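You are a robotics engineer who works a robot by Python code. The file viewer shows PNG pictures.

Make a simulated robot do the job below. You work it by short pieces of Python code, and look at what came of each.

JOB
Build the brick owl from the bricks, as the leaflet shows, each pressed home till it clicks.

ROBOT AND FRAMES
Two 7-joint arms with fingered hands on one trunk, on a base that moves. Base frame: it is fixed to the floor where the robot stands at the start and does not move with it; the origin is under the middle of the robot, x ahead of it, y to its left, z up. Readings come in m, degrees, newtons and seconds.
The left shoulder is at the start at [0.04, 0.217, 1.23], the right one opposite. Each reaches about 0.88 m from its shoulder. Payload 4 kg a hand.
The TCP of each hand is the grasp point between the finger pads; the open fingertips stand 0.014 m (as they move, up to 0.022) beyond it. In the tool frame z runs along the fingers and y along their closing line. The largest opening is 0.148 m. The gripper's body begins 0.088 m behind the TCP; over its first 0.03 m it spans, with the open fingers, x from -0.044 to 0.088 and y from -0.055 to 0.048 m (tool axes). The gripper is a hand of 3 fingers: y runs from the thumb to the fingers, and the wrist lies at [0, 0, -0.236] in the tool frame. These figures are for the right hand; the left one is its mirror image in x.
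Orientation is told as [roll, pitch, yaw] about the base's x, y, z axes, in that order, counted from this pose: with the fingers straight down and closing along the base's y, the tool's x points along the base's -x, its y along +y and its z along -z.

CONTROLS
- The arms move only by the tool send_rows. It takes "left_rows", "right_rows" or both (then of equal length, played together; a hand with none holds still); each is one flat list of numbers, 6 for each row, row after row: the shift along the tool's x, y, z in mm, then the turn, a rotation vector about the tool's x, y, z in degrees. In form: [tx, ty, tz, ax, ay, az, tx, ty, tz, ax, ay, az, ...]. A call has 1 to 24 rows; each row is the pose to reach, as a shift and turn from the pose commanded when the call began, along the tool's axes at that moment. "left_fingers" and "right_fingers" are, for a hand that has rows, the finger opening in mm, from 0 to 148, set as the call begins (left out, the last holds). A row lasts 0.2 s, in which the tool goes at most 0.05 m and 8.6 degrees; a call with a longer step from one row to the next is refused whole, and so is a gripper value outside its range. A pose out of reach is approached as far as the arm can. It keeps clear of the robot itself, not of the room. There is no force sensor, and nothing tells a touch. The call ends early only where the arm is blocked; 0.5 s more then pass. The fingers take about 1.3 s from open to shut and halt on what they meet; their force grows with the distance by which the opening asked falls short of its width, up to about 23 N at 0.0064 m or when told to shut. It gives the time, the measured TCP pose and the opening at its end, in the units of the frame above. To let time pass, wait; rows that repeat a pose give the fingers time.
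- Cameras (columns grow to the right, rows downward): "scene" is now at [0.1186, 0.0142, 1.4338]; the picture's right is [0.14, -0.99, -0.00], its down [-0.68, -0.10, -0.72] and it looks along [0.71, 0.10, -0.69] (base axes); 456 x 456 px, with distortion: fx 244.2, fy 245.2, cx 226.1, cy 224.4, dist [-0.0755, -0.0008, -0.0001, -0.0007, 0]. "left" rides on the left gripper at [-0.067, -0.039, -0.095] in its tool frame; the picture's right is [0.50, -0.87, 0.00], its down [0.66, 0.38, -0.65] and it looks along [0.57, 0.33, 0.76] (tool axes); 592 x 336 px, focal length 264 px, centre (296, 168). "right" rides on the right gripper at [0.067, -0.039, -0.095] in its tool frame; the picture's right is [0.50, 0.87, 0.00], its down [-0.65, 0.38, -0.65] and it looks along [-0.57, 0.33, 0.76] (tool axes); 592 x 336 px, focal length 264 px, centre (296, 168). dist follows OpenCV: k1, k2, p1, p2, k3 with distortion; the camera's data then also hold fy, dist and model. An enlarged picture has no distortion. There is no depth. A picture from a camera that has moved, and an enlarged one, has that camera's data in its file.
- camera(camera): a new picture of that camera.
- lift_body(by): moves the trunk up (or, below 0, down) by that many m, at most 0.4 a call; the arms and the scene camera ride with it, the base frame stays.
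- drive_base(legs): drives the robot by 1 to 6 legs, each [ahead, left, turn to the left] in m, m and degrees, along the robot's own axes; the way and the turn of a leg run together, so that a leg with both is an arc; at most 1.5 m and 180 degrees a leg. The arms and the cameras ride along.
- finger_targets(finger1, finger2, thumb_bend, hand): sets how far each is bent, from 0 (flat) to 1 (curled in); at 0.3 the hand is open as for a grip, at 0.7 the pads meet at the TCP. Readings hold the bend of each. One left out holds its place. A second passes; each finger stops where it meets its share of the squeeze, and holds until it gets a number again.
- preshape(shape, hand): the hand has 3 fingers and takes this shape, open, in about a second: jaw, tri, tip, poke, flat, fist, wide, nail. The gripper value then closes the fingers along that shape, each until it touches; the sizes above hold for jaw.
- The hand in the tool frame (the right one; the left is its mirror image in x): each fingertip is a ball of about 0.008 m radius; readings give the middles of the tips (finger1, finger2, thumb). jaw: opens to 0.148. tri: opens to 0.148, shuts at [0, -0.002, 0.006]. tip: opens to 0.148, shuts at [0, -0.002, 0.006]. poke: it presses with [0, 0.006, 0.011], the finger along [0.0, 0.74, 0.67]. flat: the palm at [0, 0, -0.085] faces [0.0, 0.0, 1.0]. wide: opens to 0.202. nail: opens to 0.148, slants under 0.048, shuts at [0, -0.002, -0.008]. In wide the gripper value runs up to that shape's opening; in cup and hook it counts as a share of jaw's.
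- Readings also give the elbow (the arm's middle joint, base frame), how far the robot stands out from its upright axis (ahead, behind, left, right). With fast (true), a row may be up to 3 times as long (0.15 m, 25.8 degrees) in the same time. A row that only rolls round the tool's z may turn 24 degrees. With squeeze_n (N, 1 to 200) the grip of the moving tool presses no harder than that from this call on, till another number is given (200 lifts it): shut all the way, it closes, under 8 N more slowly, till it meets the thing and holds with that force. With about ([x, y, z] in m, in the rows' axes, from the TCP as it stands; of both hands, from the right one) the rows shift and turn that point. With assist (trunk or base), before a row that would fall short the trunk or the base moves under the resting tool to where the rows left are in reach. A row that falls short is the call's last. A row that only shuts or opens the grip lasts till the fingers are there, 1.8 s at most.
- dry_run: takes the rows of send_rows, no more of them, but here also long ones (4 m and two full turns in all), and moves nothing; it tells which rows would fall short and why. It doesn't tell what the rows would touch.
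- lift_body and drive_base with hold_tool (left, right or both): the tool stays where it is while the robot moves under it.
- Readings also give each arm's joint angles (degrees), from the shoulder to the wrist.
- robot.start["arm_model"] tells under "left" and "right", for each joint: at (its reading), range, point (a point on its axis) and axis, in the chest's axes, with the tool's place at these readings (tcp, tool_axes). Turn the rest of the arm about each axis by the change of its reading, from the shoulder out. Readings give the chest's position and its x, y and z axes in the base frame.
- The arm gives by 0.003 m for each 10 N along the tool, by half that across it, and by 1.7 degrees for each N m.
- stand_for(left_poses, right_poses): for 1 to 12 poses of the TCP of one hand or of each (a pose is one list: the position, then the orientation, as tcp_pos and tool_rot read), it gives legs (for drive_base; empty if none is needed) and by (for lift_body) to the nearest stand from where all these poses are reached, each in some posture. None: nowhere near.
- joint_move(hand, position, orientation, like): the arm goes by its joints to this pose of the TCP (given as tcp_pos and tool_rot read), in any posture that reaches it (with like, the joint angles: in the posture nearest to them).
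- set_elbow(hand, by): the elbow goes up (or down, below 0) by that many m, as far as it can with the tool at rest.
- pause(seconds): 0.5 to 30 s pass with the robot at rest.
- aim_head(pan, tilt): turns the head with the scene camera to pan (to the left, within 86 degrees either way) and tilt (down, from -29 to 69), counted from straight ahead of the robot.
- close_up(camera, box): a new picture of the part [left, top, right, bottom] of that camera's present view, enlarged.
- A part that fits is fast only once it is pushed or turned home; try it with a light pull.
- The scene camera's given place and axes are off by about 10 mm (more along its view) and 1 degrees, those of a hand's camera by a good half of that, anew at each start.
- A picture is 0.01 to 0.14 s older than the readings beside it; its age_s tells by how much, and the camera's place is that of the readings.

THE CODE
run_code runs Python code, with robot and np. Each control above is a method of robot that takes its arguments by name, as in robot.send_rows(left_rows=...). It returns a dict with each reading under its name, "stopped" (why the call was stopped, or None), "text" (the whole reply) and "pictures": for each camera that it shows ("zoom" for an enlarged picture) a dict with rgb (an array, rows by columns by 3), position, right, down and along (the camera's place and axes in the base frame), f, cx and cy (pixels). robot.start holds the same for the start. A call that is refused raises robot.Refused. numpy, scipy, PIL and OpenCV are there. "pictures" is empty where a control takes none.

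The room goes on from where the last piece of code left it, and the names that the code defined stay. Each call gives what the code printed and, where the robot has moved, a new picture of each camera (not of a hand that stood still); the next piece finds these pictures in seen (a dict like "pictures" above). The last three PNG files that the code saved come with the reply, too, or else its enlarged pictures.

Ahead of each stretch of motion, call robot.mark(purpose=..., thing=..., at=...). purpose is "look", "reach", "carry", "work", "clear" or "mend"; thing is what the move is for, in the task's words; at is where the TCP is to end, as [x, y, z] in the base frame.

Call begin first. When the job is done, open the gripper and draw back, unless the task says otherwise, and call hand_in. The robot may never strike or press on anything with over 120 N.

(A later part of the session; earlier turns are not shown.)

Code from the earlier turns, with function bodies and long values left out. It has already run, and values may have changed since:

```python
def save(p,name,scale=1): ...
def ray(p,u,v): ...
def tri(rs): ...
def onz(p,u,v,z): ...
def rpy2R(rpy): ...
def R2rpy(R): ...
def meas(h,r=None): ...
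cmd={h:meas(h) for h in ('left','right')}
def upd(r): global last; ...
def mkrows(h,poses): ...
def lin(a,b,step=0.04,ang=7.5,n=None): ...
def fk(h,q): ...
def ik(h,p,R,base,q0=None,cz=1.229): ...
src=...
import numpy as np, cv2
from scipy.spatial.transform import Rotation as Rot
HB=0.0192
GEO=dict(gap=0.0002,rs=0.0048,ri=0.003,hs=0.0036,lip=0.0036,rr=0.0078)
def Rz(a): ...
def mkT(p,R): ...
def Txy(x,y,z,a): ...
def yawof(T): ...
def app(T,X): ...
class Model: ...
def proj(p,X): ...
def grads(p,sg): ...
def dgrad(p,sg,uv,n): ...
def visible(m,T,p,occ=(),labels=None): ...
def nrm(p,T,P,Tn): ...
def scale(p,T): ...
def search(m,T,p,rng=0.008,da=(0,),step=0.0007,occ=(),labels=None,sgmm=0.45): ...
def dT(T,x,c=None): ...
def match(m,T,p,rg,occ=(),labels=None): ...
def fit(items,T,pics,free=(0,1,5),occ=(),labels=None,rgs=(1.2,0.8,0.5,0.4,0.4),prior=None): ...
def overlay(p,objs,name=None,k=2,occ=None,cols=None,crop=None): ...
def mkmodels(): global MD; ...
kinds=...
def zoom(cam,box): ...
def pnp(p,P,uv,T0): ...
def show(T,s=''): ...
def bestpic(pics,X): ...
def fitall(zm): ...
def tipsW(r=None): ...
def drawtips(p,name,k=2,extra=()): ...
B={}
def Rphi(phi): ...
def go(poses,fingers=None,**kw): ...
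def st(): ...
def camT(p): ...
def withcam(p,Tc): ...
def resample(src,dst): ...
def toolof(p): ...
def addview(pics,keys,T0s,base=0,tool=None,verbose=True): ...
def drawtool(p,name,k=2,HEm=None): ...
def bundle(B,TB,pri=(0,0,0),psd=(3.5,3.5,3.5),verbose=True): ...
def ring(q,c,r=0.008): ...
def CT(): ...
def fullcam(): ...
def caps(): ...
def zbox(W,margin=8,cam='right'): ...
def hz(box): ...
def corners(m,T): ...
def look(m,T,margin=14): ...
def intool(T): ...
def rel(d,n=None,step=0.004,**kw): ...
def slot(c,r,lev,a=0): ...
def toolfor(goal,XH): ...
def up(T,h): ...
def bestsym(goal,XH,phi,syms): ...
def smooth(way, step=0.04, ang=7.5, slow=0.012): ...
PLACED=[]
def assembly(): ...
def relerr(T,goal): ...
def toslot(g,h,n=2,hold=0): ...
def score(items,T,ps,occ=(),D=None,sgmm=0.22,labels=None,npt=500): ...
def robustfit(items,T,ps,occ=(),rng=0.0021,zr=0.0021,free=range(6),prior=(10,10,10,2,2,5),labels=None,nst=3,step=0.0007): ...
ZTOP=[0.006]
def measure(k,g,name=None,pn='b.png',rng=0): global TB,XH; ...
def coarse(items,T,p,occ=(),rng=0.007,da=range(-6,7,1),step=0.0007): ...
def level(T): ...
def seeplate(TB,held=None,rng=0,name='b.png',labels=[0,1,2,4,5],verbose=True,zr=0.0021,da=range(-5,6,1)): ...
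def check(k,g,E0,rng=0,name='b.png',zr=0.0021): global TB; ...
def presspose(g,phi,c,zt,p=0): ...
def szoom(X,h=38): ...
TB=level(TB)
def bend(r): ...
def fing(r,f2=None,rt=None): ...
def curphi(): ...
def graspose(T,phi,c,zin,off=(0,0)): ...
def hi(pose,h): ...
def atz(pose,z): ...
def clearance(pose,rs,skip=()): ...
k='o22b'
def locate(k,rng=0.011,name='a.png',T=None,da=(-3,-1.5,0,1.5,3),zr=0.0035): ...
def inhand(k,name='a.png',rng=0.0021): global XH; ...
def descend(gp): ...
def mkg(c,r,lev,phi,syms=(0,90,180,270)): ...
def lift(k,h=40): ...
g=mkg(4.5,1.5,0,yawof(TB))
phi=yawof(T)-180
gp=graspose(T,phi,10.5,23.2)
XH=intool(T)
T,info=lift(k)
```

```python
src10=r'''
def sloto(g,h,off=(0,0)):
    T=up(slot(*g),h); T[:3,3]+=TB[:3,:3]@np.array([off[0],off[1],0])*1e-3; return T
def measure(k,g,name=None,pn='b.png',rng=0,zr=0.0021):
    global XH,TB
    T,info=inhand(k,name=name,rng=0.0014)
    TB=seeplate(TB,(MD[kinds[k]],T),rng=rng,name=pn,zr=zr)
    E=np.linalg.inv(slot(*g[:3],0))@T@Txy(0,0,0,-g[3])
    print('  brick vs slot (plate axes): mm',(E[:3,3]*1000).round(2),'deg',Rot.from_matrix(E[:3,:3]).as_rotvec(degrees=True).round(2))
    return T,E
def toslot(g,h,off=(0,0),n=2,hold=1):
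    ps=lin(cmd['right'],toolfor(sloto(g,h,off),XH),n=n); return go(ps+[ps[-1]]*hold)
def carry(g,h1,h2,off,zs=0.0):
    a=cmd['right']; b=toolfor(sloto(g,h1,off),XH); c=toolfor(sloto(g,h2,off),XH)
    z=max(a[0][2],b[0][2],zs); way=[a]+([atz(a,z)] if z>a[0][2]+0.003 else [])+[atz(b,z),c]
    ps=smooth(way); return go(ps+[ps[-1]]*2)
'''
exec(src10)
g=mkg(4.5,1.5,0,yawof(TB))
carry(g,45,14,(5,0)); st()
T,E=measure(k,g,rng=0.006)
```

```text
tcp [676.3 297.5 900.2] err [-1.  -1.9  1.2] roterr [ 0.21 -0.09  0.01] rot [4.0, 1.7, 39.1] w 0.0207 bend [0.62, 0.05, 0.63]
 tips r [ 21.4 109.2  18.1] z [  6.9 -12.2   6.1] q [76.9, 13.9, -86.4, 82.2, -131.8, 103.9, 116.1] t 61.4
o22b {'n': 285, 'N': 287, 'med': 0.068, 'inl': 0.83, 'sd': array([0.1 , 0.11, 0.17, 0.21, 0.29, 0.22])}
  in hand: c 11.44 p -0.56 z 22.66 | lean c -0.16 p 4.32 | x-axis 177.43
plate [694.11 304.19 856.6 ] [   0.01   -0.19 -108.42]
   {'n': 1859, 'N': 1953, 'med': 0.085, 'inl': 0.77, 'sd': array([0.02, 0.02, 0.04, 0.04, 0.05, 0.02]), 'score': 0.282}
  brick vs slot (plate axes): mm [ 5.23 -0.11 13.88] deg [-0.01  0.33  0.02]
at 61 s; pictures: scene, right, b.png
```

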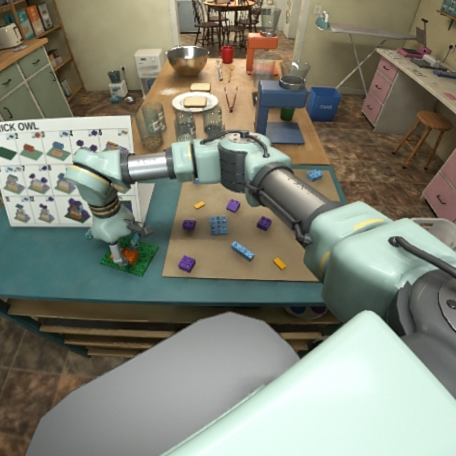

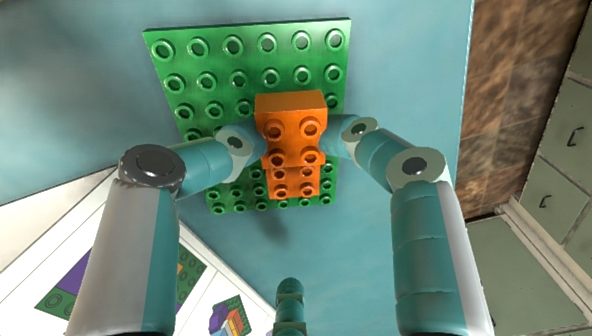

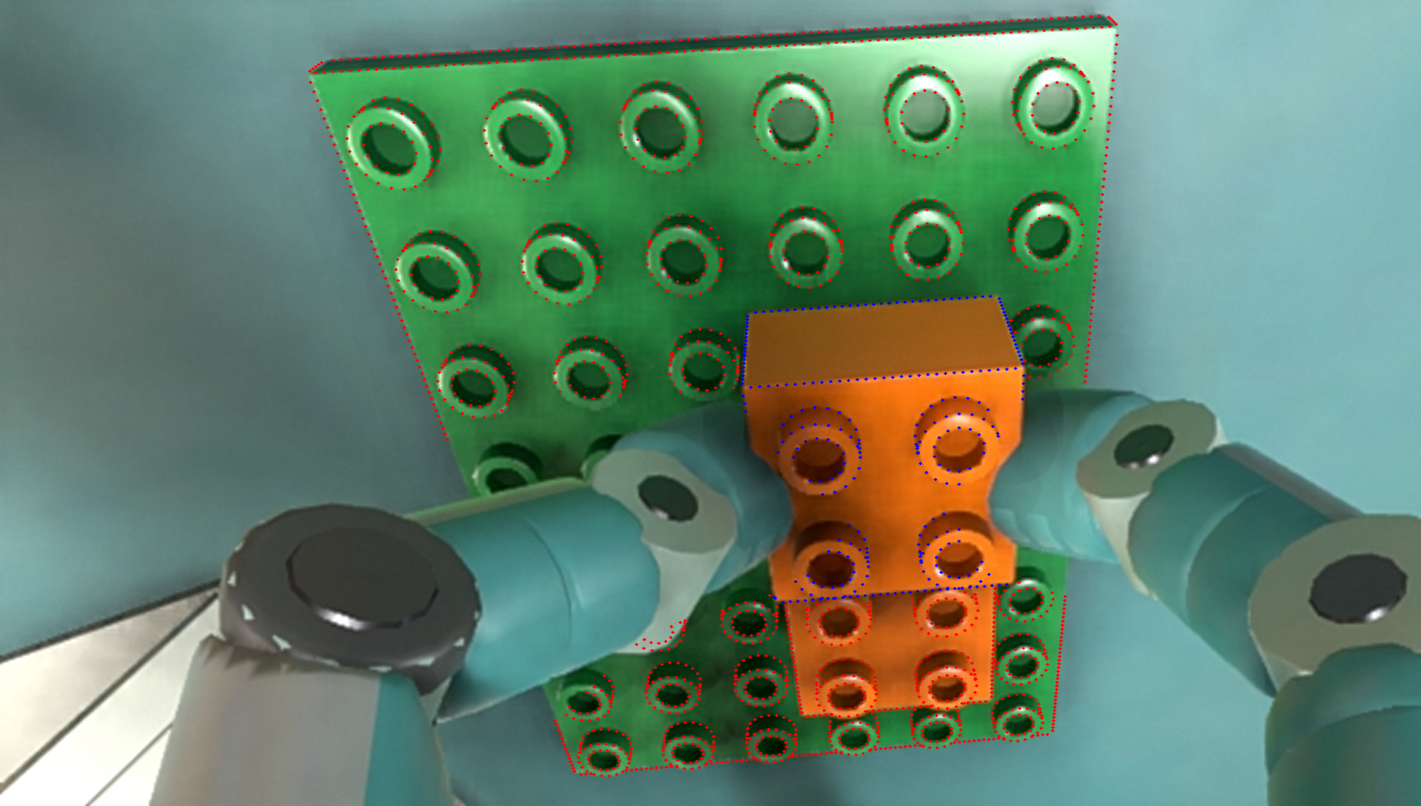

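```python
toslot(g,5.8,(0.1,0),n=3); st()
T,E=measure(k,g,pn=None)
```

```text
tcp [677.5 301.2 892.3] err [-1.5 -3.1  1.4] roterr [-0.12 -0.19 -0.05] rot [3.5, 2.1, 39.0] w 0.0207 bend [0.62, 0.05, 0.63]
 tips r [ 21.4 109.2  18.1] z [  6.9 -12.2   6.1] q [76.6, 12.7, -86.9, 79.7, -131.8, 103.6, 115.2] t 62.5
o22b {'n': 286, 'N': 288, 'med': 0.076, 'inl': 0.84, 'sd': array([0.11, 0.11, 0.17, 0.2 , 0.3 , 0.23])}
  in hand: c 11.45 p -0.56 z 22.61 | lean c -0.09 p 4.38 | x-axis 177.40
plate [694.23 305.05 856.  ] [  -0.11    0.1  -108.45]
   {'n': 1968, 'N': 2066, 'med': 0.088, 'inl': 0.76, 'sd': array([0.02, 0.02, 0.04, 0.04, 0.05, 0.02]), 'score': 0.287}
  brick vs slot (plate axes): mm [0.93 0.14 6.5 ] deg [ 0.18 -0.23  0.06]
at 63 s; pictures: scene, right, 231_zoom.png, 232_zoom.png, 233_zoom.png
```

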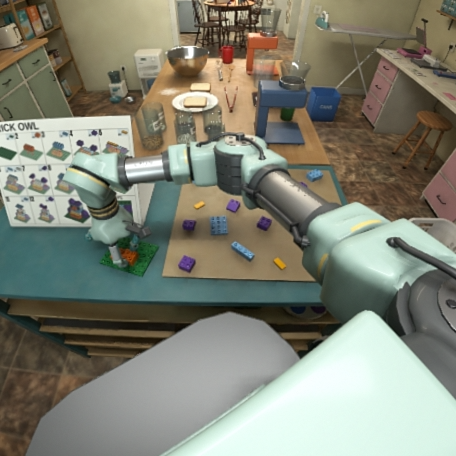

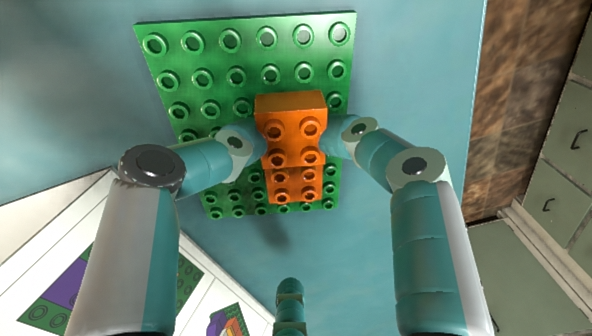

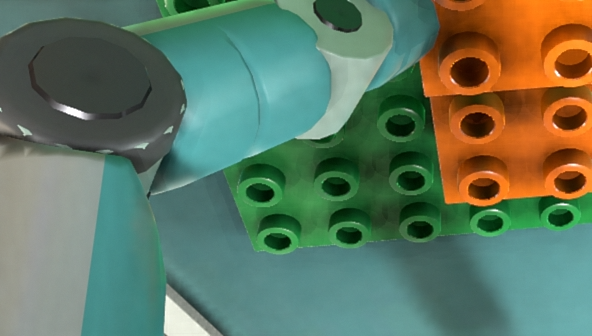

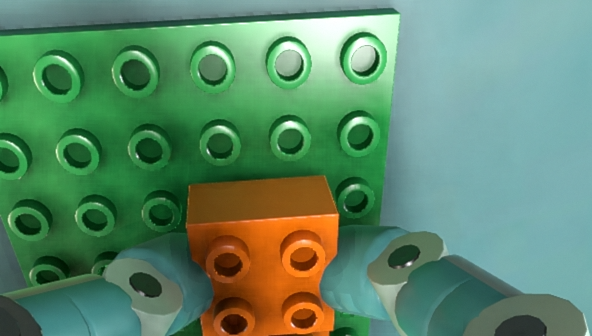

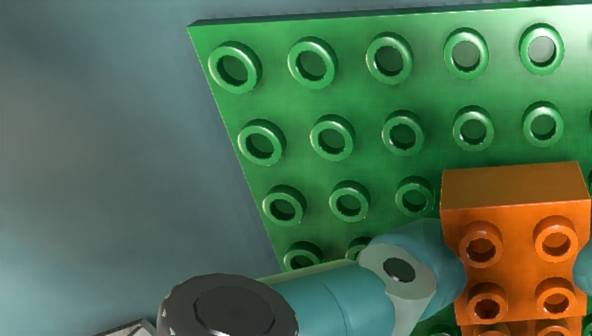

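```python
robot.mark(purpose='work',thing='second orange 2x2 brick',at=[float(x) for x in toolfor(slot(*g),XH)[0]])
TB0=TB.copy()
go([toolfor(sloto(g,h),XH) for h in (5.6,4.6,2.8,1,1)]); st()
TB=up(TB,-2); T,E=measure(k,g); print('force ~',(TB0[2,3]-TB[2,3])/0.0003)
```

```text
tcp [678.2 302.2 888.8] err [-1.  -2.9  3.4] roterr [-0.31 -0.23  0.01] rot [3.6, 2.1, 39.0] w 0.0207 bend [0.62, 0.05, 0.63]
 tips r [ 21.4 109.2  18.1] z [  6.9 -12.2   6.1] q [76.2, 12.4, -86.9, 78.9, -131.8, 103.2, 114.8] t 63.6
o22b {'n': 292, 'N': 294, 'med': 0.069, 'inl': 0.84, 'sd': array([0.1 , 0.11, 0.17, 0.2 , 0.28, 0.21])}
  in hand: c 11.74 p -0.60 z 22.18 | lean c -0.75 p 4.56 | x-axis 177.56
plate [694.17 304.91 853.77] [  -0.27    0.28 -108.53]
   {'n': 1994, 'N': 2067, 'med': 0.091, 'inl': 0.74, 'sd': array([0.02, 0.02, 0.04, 0.04, 0.05, 0.02]), 'score': 0.28}
  brick vs slot (plate axes): mm [0.13 0.07 3.65] deg [ 0.32 -0.84 -0.03]
force ~ 7.418183835229409
at 64 s; pictures: scene, right, b.png
```

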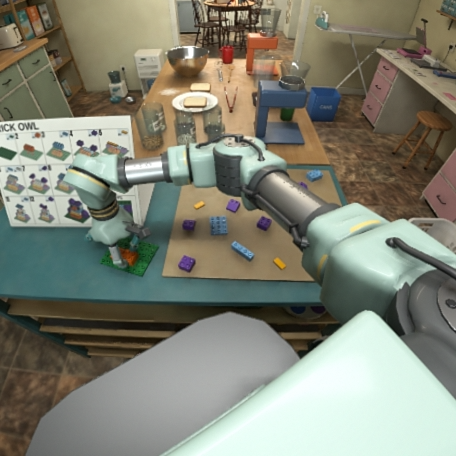

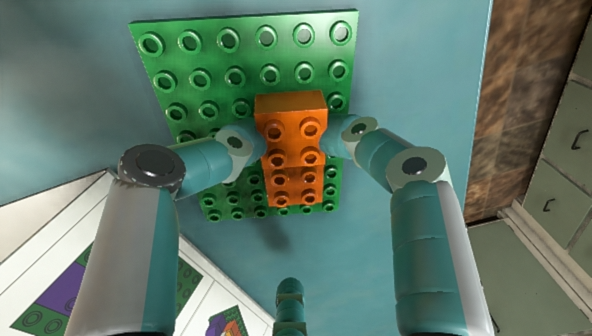

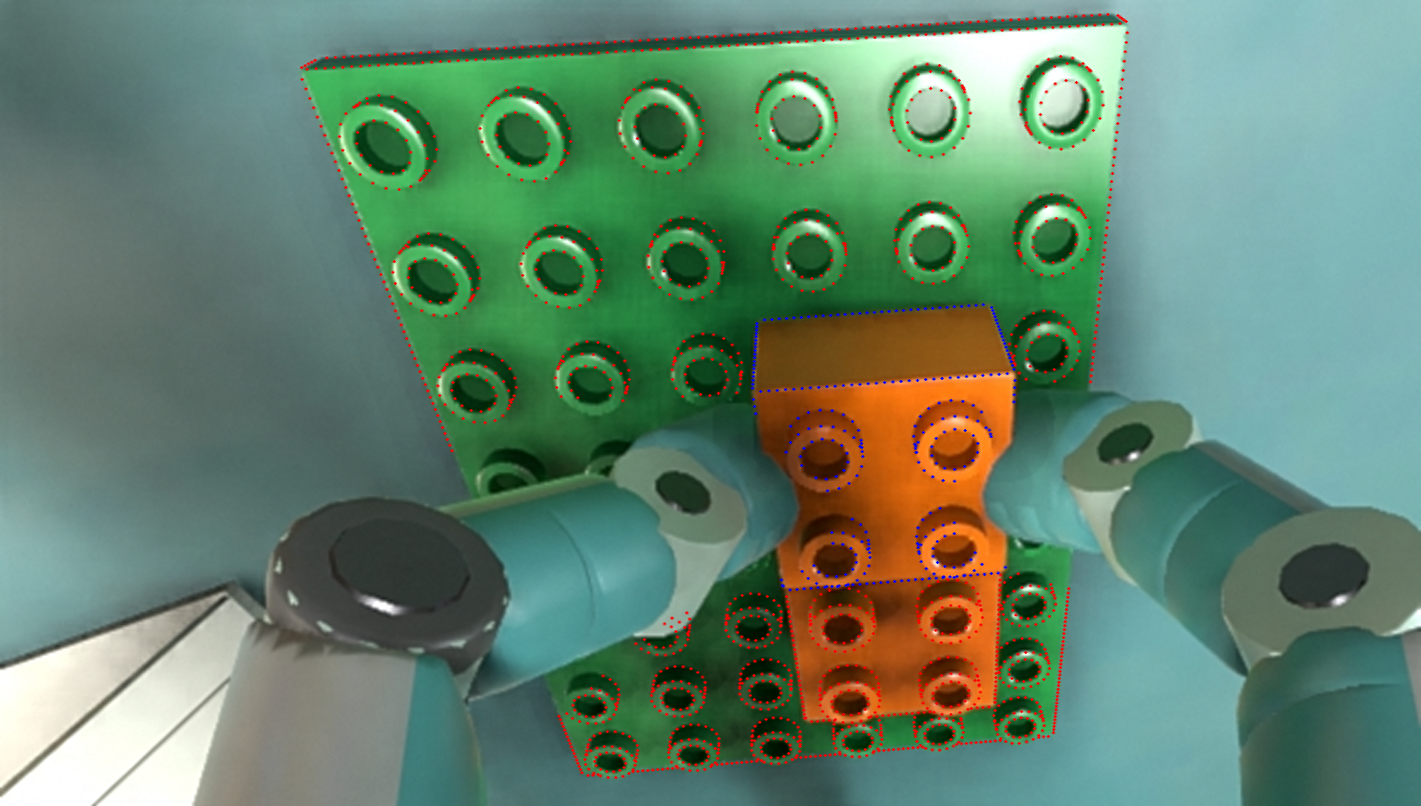

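```python
src11=r'''
def release(upmm,r):
    p0,R=cmd['right']; go([(p0+[0,0,upmm*1e-3],R)]*2); fing(r)
def Erel(g,E):  # E in plate axes -> slot axes
    return Txy(0,0,0,-g[3])@E@Txy(0,0,0,g[3])
def overtop(top,phi,c=5,zt=34,p=0):
    p0,R=cmd['right']; pp=presspose(top,phi,c,zt,p); h=pp[0][2]-p0[2]
    m=(p0+[0,0,h*0.7],R); go([(p0+[0,0,h*0.3],R),m]+lin(m,pp,step=0.012,n=None)+[pp])
def press(top,phi,c=5,z0=29,z1=14,p=0):
    a=presspose(top,phi,c,z0,p); b=presspose(top,phi,c,z1,p)
    return go(lin(cmd['right'],a,step=0.012)+lin(a,b,step=0.004)+[b,b])
def backoff(top,phi,c=5,c2=18,zt=70,p=0,p2=0):
    a=cmd['right']; b=presspose(top,phi,c,30,p); d=presspose(top,phi,c2,zt,p2)
    return go(lin(a,b,step=0.007)+lin(b,d,step=0.02)+[d])
'''
exec(src11)
release(2.6,32); TB=level(TB0); phi=yawof(TB)
top=app(slot(*g),[0,0,HB]); overtop(top,phi)
E=check(k,g,Txy(0,0,0.0036,0),rng=0.006); TB=level(TB); TB0=TB.copy()
```

```text
plate [695.63 302.37 855.76] [  -0.04   -0.07 -109.16]
   {'n': 2311, 'N': 2398, 'med': 0.082, 'inl': 0.78, 'sd': array([0.02, 0.02, 0.04, 0.04, 0.05, 0.02]), 'score': 0.272}
o22b {'n': 397, 'N': 399, 'med': 0.058, 'inl': 0.88, 'sd': array([0.09, 0.1 , 0.19, 0.2 , 0.27, 0.15]), 'score': 0.267}
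  brick vs slot: mm [-0.15 -0.    3.63] deg [-0.05  1.12 -0.01]
at 67 s; pictures: scene, right, b.png
```

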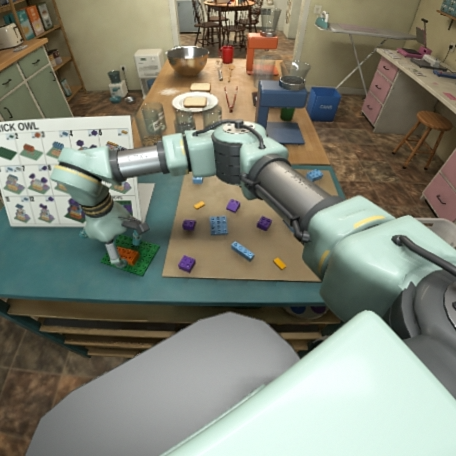

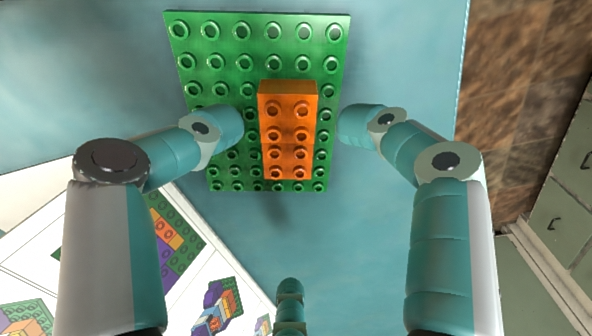

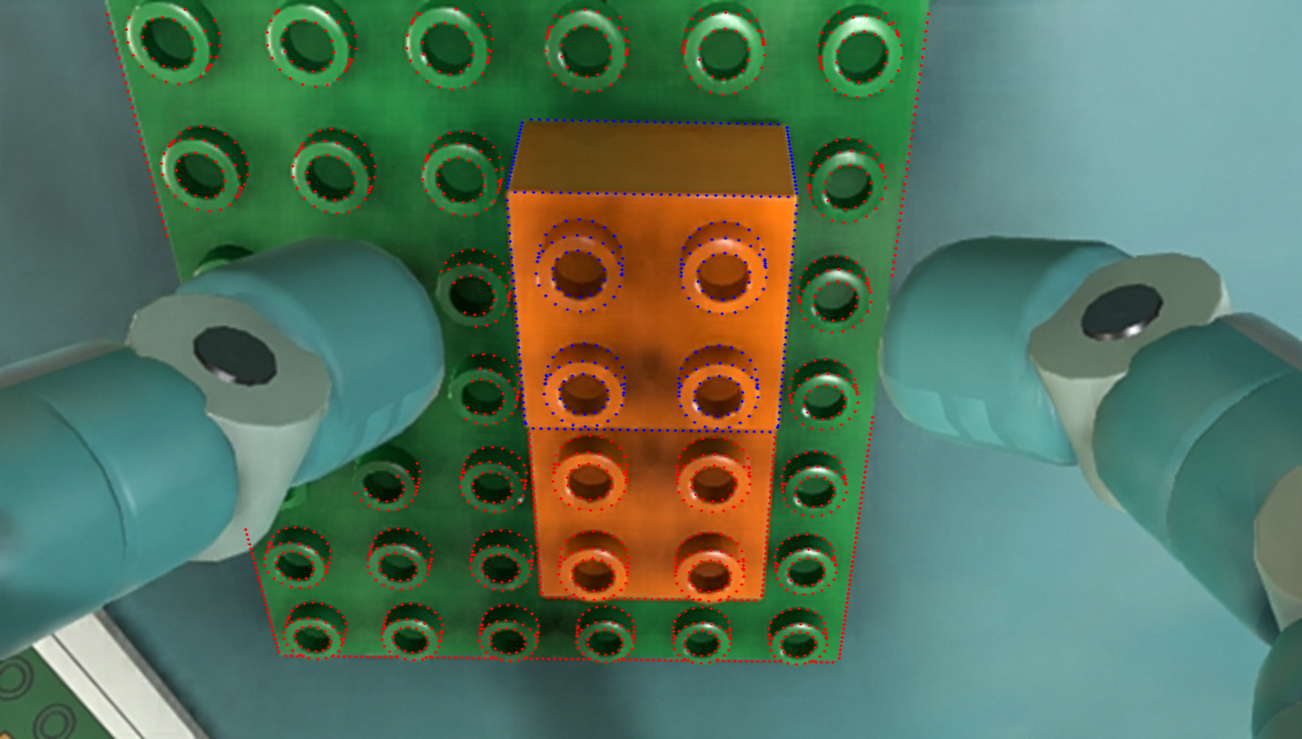

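```python
fing(8); phi=yawof(TB); top=app(slot(*g),[0,0,HB])
press(top,phi,c=3.5,z1=13.5); st()
robot.mark(purpose='clear',thing='second orange 2x2 brick',at=[float(x) for x in top+[0,0,0.07]])
backoff(top,phi,c=3.5)
E=check(k,g,np.eye(4),rng=0.006)
```

```text
tcp [675.4 292.6 904. ] err [-1.  -3.2  9.7] roterr [ 0.13 -0.15 -0.04] rot [0.0, -0.2, 40.8] w 0.0 bend [0.7, 0.05, 0.7]
 tips r [  8.4 109.2   8. ] z [  4.9 -12.2   5.4] q [78.9, 13.0, -89.2, 83.9, -134.0, 105.3, 117.0] t 69.5
plate [696.12 301.77 856.02] [  -0.1    -0.09 -109.34]
   {'n': 1567, 'N': 1600, 'med': 0.068, 'inl': 0.84, 'sd': array([0.03, 0.03, 0.07, 0.09, 0.07, 0.03]), 'score': 0.267}
o22b {'n': 361, 'N': 366, 'med': 0.053, 'inl': 0.9, 'sd': array([0.11, 0.1 , 0.26, 0.22, 0.32, 0.14]), 'score': 0.288}
  brick vs slot: mm [ 0.07 -0.16  0.35] deg [-0.37  1.05 -0.05]
at 71 s; pictures: scene, right, b.png
```

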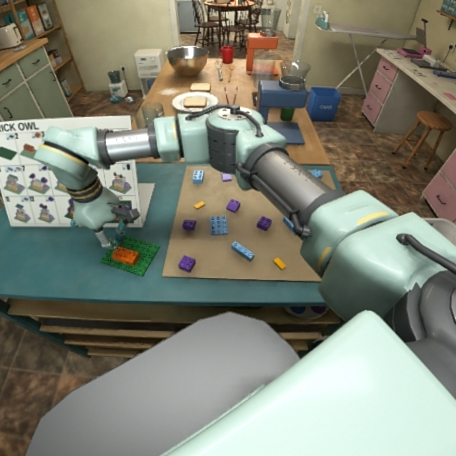

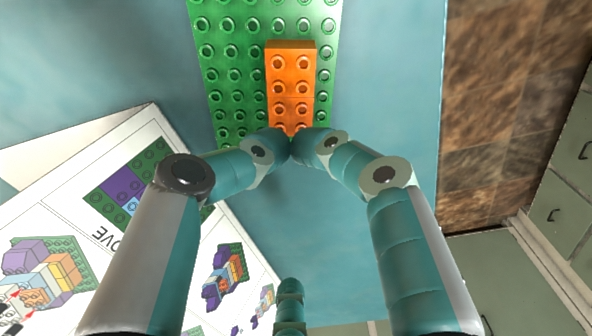

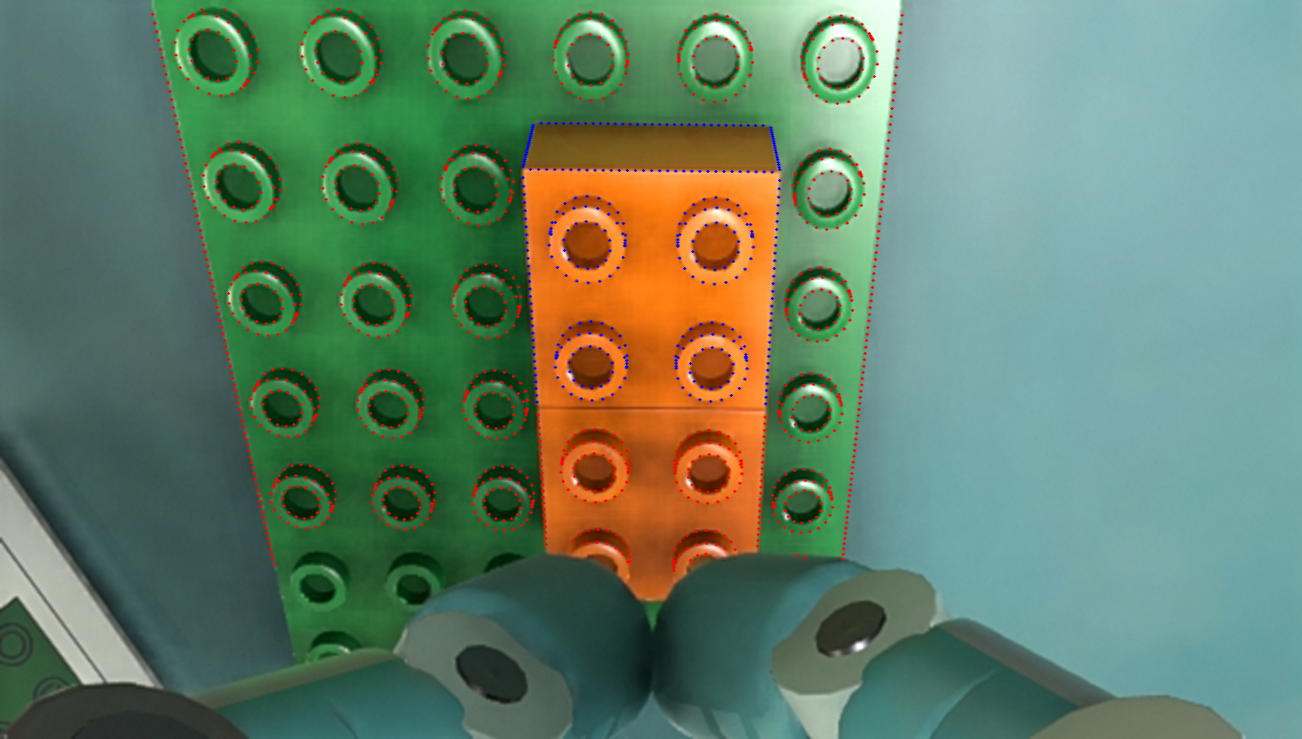

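```python
src=src.replace("app(Ti,W),e=-2e-4)","app(Ti,W),e=0.5e-4)")
_G=dict(GEO); _proj=proj; exec(src); GEO.update(_G); mkmodels(); MD['base']=Model('brick',8,6,0.0058)
src12=r'''
SCOFF=[np.array([0.006,0.004,0.012])]
def sceneplate(extra=(),rng=0.006,n=2):
    items=assembly()+list(extra); full=robot.camera(camera='scene')['pictures']['scene']
    T=level(TB); T[:3,3]+=SCOFF[0]; u,v=proj(full,T[:3,3]+[0,0,ZTOP[0]/2]); 
    ps=[zoom('scene',[u-38+d,v-38+d,u+38+d,v+38+d]) for d in (0,0.37)[:n]]
    for p in ps: p['caps']=[(a+SCOFF[0],b+SCOFF[0],r+0.002) for a,b,r in caps()]
    T=coarse(items,T,ps[0],rng=rng,da=(-1,0,1),step=0.0006)
    occ=[(m,T@To) for m,To in extra]
    T,info=fit(items,T,ps,free=range(6),rgs=(1.5,1.2,1,0.8),prior=(10,10,10,1,1,2))
    T,info=fit(assembly(),T,ps,free=range(6),occ=[(m,T@To) for m,To in extra],rgs=(1,0.8,0.7),prior=(10,10,10,1,1,2))
    SCOFF[0]=(T-TB)[:3,3]; return T,ps,info
def seat(k,g,scene=True,name='c.png'):
    m=MD[kinds[k]]; L_=np.linalg.inv(TB)@slot(*g); occ=[(mm,TB@To) for mm,To in assembly()[1:]]
    views=[('hand',[look(m,slot(*g),10)])]
    if scene:
        Ts_,ps,info=sceneplate([(m,L_)]); print('scene plate',info['med'],info['inl'],SCOFF[0])
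        if name: overlay(ps[0],[(mm,Ts_@To) for mm,To in assembly()+[(m,L_)]],name,k=2.6,cols=[(255,0,0)]*len(assembly())+[(0,0,255)])
        D=TB@np.linalg.inv(Ts_); q=[withcam(p,D@camT(p)) for p in ps]
        for p in q: p['caps']=caps()
        views+=[('scene',q),('both',views[0][1]+q)]
    for n,ps in views:
        best=None
        for z0 in (0,1.2,2.5):
            T,info=fit(m,up(slot(*g),z0),ps,free=(2,3,4),occ=occ,rgs=(1,0.8,0.6,0.5),prior=(1,1,5,5,5,1)); s=score([(m,np.eye(4))],T,ps,occ)[0]
            if best is None or s>best[0]: best=(s,T,info)
        E=np.linalg.inv(slot(*g))@best[1]; cz=app(E,[(x*m.a,y*m.b,0) for x in(-1,1) for y in(-1,1)])[:,2]*1000
        print('  seat',n,'z %.2f'%(E[2,3]*1000),'corners',cz.round(2),'n',best[2]['n'],'med',best[2].get('med'))
    return E[2,3]*1000,cz
'''
exec(src12)
SCOFF[0]=np.array([0.004,0.004,0.014])
Ts_,ps,info=sceneplate([(MD['b22'],np.linalg.inv(TB)@slot(*g))],rng=0.014); print(SCOFF,info)
seat(k,g)
```

```text
[array([-0.0057,  0.0009,  0.017 ])] {'n': 5211, 'N': 5348, 'med': 0.104, 'inl': 0.65, 'sd': array([0.07, 0.05, 0.1 , 0.03, 0.03, 0.01])}
scene plate 0.125 0.57 [-0.006   0.0007  0.0173]
  seat hand z 0.46 corners [0.76 0.79 0.13 0.16] n 398 med 0.049
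  seat scene z 0.75 corners [1.06 0.85 0.64 0.43] n 877 med 0.129
  seat both z 0.51 corners [0.81 0.8  0.21 0.2 ] n 1276 med 0.099
at 71 s; pictures: c.png
```

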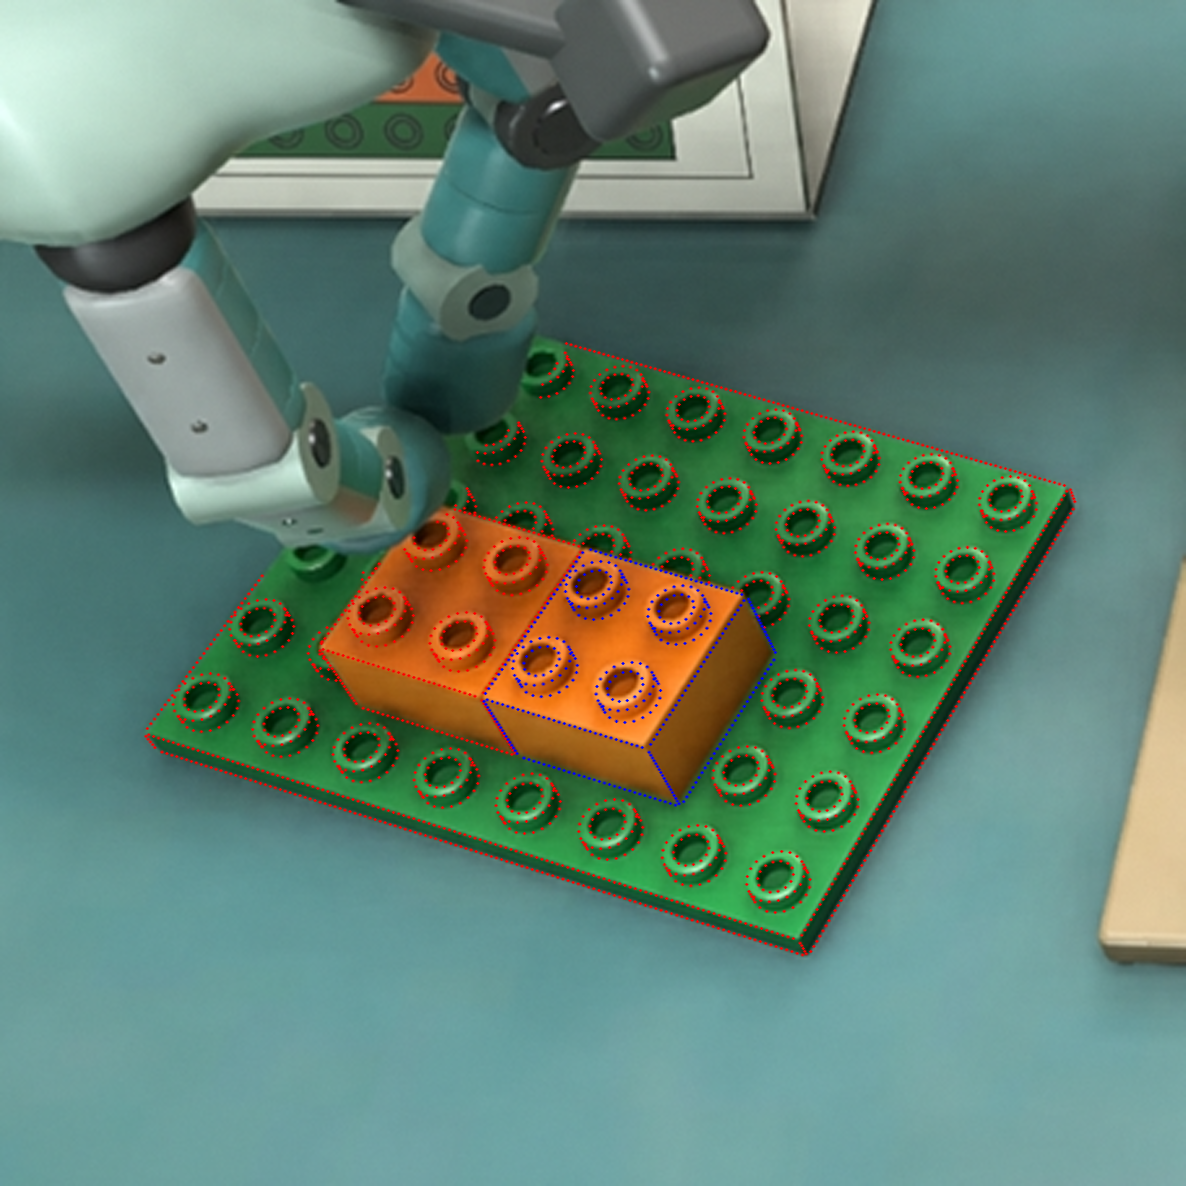

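```python
keep=list(PLACED); PLACED[:]=[]
print('first'); seat('o22',(2.5,1.5,0,180),name=None)
print('second'); seat(k,g,name=None)
PLACED[:]=keep
```

```text
first
scene plate 0.118 0.57 [-0.006   0.0007  0.0173]
  seat hand z 0.23 corners [0.21 0.18 0.28 0.25] n 258 med 0.054
  seat scene z 0.04 corners [ 0.13  0.08  0.   -0.05] n 806 med 0.13
  seat both z 0.06 corners [0.11 0.06 0.06 0.01] n 1064 med 0.111
second
scene plate 0.12 0.57 [-0.006   0.0007  0.0173]
  seat hand z 0.46 corners [0.76 0.79 0.13 0.16] n 398 med 0.047
  seat scene z 0.73 corners [1.04 0.85 0.61 0.42] n 880 med 0.129
  seat both z 0.51 corners [0.82 0.81 0.22 0.21] n 1280 med 0.1
at 71 s; pictures: 276_zoom.png, 278_zoom.png, 279_zoom.png
```

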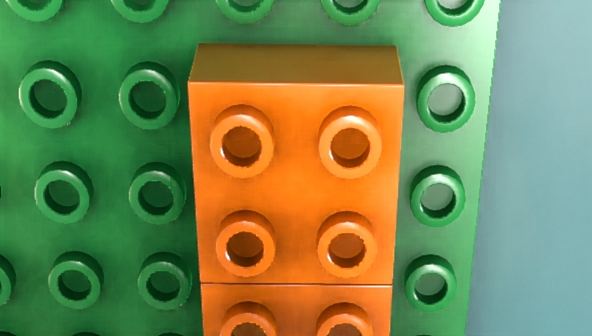

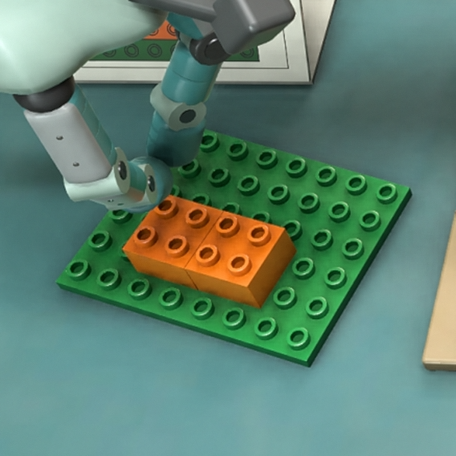

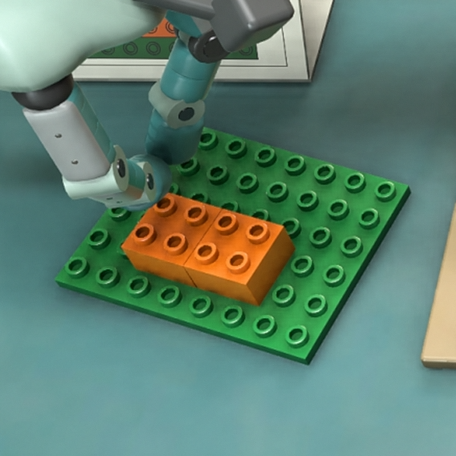

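```python
TB=level(TB); phi=yawof(TB); top=app(slot(*g),[0,0,HB])
robot.mark(purpose='work',thing='second orange 2x2 brick',at=[float(x) for x in presspose(top,phi,-2,20)[0]])
press(top,phi,c=-2,z1=13); st()
p=hz([220,80,370,190]); save(p,'a.png',2)
robot.mark(purpose='clear',thing='second orange 2x2 brick',at=[float(x) for x in top+[0,0,0.07]])
backoff(top,phi,c=-2)
E=check(k,g,np.eye(4),rng=0.006,name=None); seat(k,g)
```

```text
tcp [675.9 287.2 904.2] err [ 0.8 -2.9 10.2] roterr [-0.16 -0.27  0.04] rot [-0.3, -0.1, 40.7] w 0.0 bend [0.7, 0.05, 0.72]
 tips r [  8.2 109.2   7.6] z [  6.1 -12.2   5.6] q [79.1, 13.7, -89.6, 85.3, -134.0, 105.4, 117.6] t 73.8
plate [696.   302.36 856.08] [  -0.07    0.02 -109.53]
   {'n': 1587, 'N': 1605, 'med': 0.071, 'inl': 0.82, 'sd': array([0.03, 0.03, 0.07, 0.09, 0.07, 0.03]), 'score': 0.274}
o22b {'n': 396, 'N': 398, 'med': 0.064, 'inl': 0.83, 'sd': array([0.11, 0.1 , 0.25, 0.22, 0.32, 0.14]), 'score': 0.286}
  brick vs slot: mm [ 0.08 -0.13  0.46] deg [-0.44 -0.41 -0.04]
scene plate 0.102 0.66 [-0.0063 -0.0001  0.0177]
  seat hand z 0.57 corners [0.5  0.47 0.68 0.64] n 398 med 0.059
  seat scene z 0.38 corners [0.34 0.11 0.66 0.42] n 877 med 0.123
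  seat both z 0.09 corners [0.09 0.05 0.13 0.09] n 1273 med 0.108
at 76 s; pictures: scene, a.png, c.png
```

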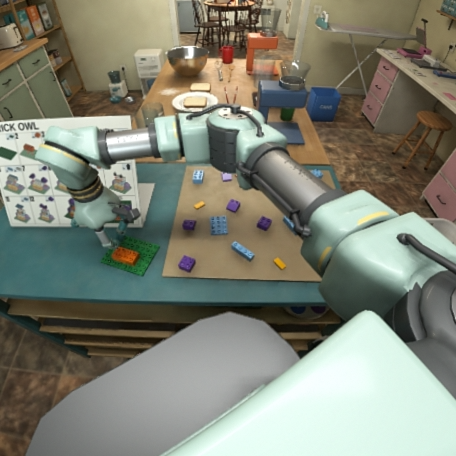

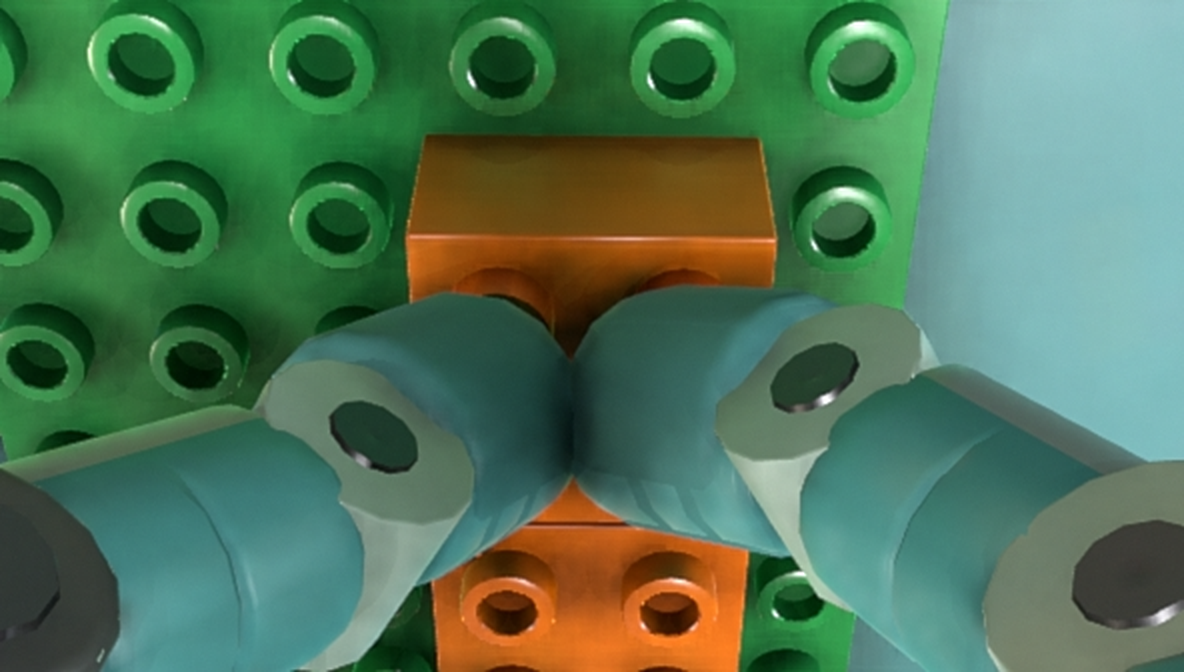

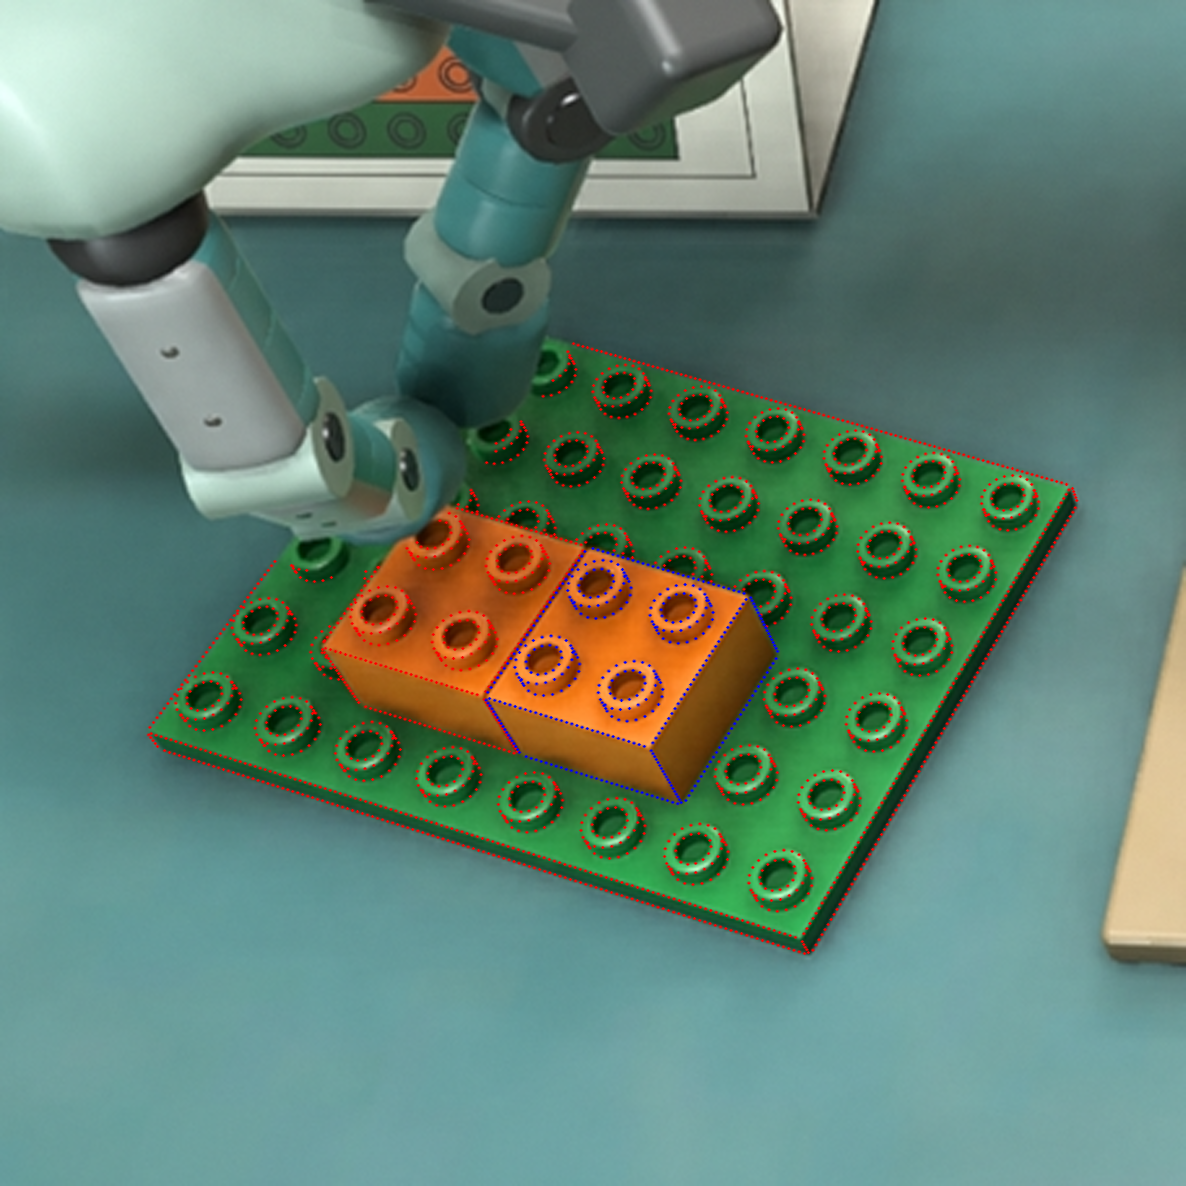

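```python
PLACED.append((k,np.linalg.inv(TB)@slot(*g))); TB=level(TB)
k='b24'; phi=yawof(B[k])-90; print(phi)
gp=graspose(B[k],phi,20,22.6); print(clearance(gp,[(53,6),(109,-12),(53,6)],skip=[k]))
robot.mark(purpose='reach',thing='blue 2x4 brick',at=[float(x) for x in gp[0]])
fing(53)
ps=smooth([cmd['right'],atz(gp,0.955),hi(gp,40)]); go(ps+[ps[-1]]); st()
T,info=locate(k); intool(T)
```

```text
-64.01534712094532
[(20.5, 'w24b'), (29.8, 'b14'), (34.4, 'blk2')]
tcp [ 770.5 -138.7  928.5] err [ 1.1 -1.4  1. ] roterr [ 0.09 -0.11 -0.28] rot [-0.1, -0.1, 85.7] w 0.0757 bend [0.45, 0.05, 0.42]
 tips r [ 54.4 109.2  50.2] z [  6.2 -12.2   5.2] q [86.2, 78.9, -98.0, 113.5, -124.0, 94.9, 40.7] t 81.3
b24 [ 774.88 -152.05  864.17] [ 0.    0.   26.21]
   {'n': 685, 'N': 697, 'med': 0.084, 'inl': 0.78, 'sd': array([0.03, 0.04, 0.11, 0.06]), 'score': 0.246}
  in hand: c 15.64 p 1.51 z 63.35 | lean c 0.00 p 0.00 | x-axis -90.22
at 81 s; pictures: scene, right, a.png
```

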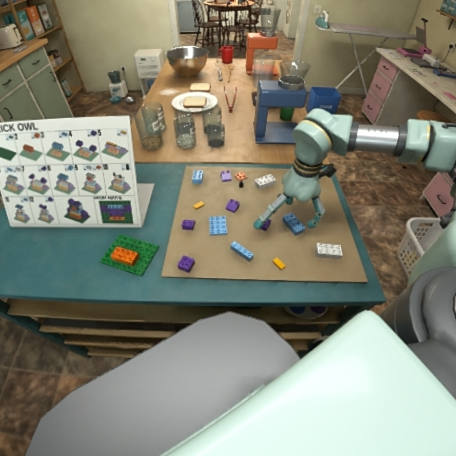

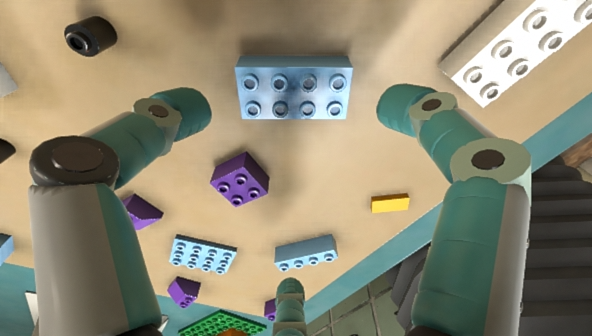

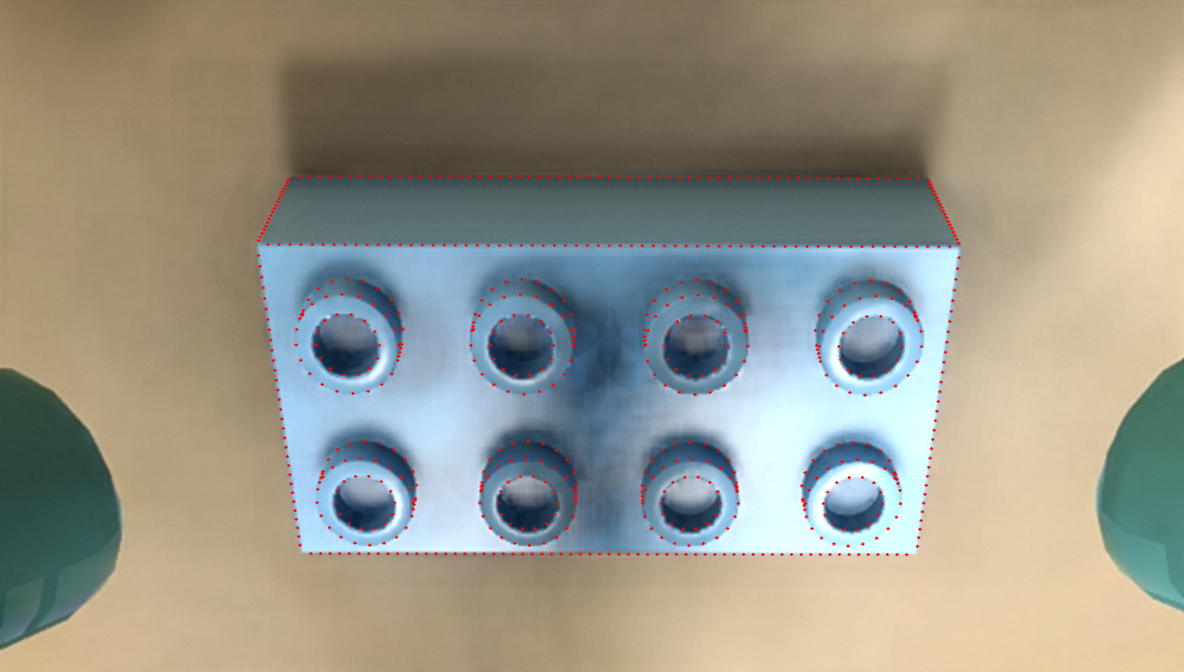

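```python
phi=yawof(T)-90; gp=graspose(T,phi,20,22.6); descend(gp); st()
T,info=locate(k,rng=0,name=None); XH=intool(T)
upd(robot.finger_targets(finger1=0.545,thumb_bend=0.545,hand='right')); st(); T,info=inhand(k,name='b.png')
g=mkg(3.5,3.5,0,yawof(TB)+90,syms=(0,180)); print(g)
robot.mark(purpose='carry',thing='blue 2x4 brick',at=[float(x) for x in toolfor(slot(*g),XH)[0]])
assert info['inl']>0.5
T,info=lift(k)
```

```text
tcp [ 767.5 -135.2  887.9] err [ 1.5 -1.1  1.1] roterr [ 0.11  0.09 -0.01] rot [0.1, -0.1, 86.2] w 0.0757 bend [0.45, 0.05, 0.42]
 tips r [ 54.4 109.2  50.2] z [  6.2 -12.2   5.2] q [80.5, 77.2, -99.0, 112.2, -124.8, 87.7, 44.4] t 82.6
b24 [ 774.32 -152.38  863.78] [ 0.    0.   26.01]
   {'n': 677, 'N': 696, 'med': 0.078, 'inl': 0.73, 'sd': array([0.03, 0.04, 0.08, 0.07]), 'score': 0.198}
  in hand: c 20.05 p 0.65 z 22.99 | lean c 0.00 p 0.00 | x-axis -89.80
tcp [ 765.8 -134.5  890.7] err [-0.2 -0.4  3.9] roterr [0.   0.   0.09] rot [0.0, 0.0, 86.3] w 0.0555 bend [0.52, 0.05, 0.53]
 tips r [ 40.9 109.2  38.4] z [  5.7 -12.2   5.1] q [80.7, 77.2, -99.0, 112.4, -125.0, 88.1, 44.4] t 84.1
b24 {'n': 594, 'N': 601, 'med': 0.078, 'inl': 0.73, 'sd': array([0.06, 0.06, 0.09, 0.15, 0.18, 0.1 ])}
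  in hand: c 21.25 p 1.09 z 24.92 | lean c -0.12 p -0.20 | x-axis -90.59
(3.5, 3.5, 0, 180)
tcp [ 765.2 -134.1  928.8] err [-0.8  0.   2. ] roterr [ 0.11  0.19 -0.01] rot [0.2, -0.1, 86.2] w 0.0523 bend [0.52, 0.05, 0.53]
 tips r [ 41.9 109.2  35.9] z [  7.2 -12.2   4.4] q [85.0, 78.7, -96.8, 114.3, -124.5, 95.2, 41.2] t 85.6
b24 {'n': 581, 'N': 590, 'med': 0.078, 'inl': 0.73, 'sd': array([0.07, 0.06, 0.1 , 0.15, 0.19, 0.11])}
  in hand: c 20.47 p 1.49 z 24.85 | lean c 0.39 p 1.72 | x-axis -92.72
at 86 s; pictures: scene, right, b.png, a.png
```

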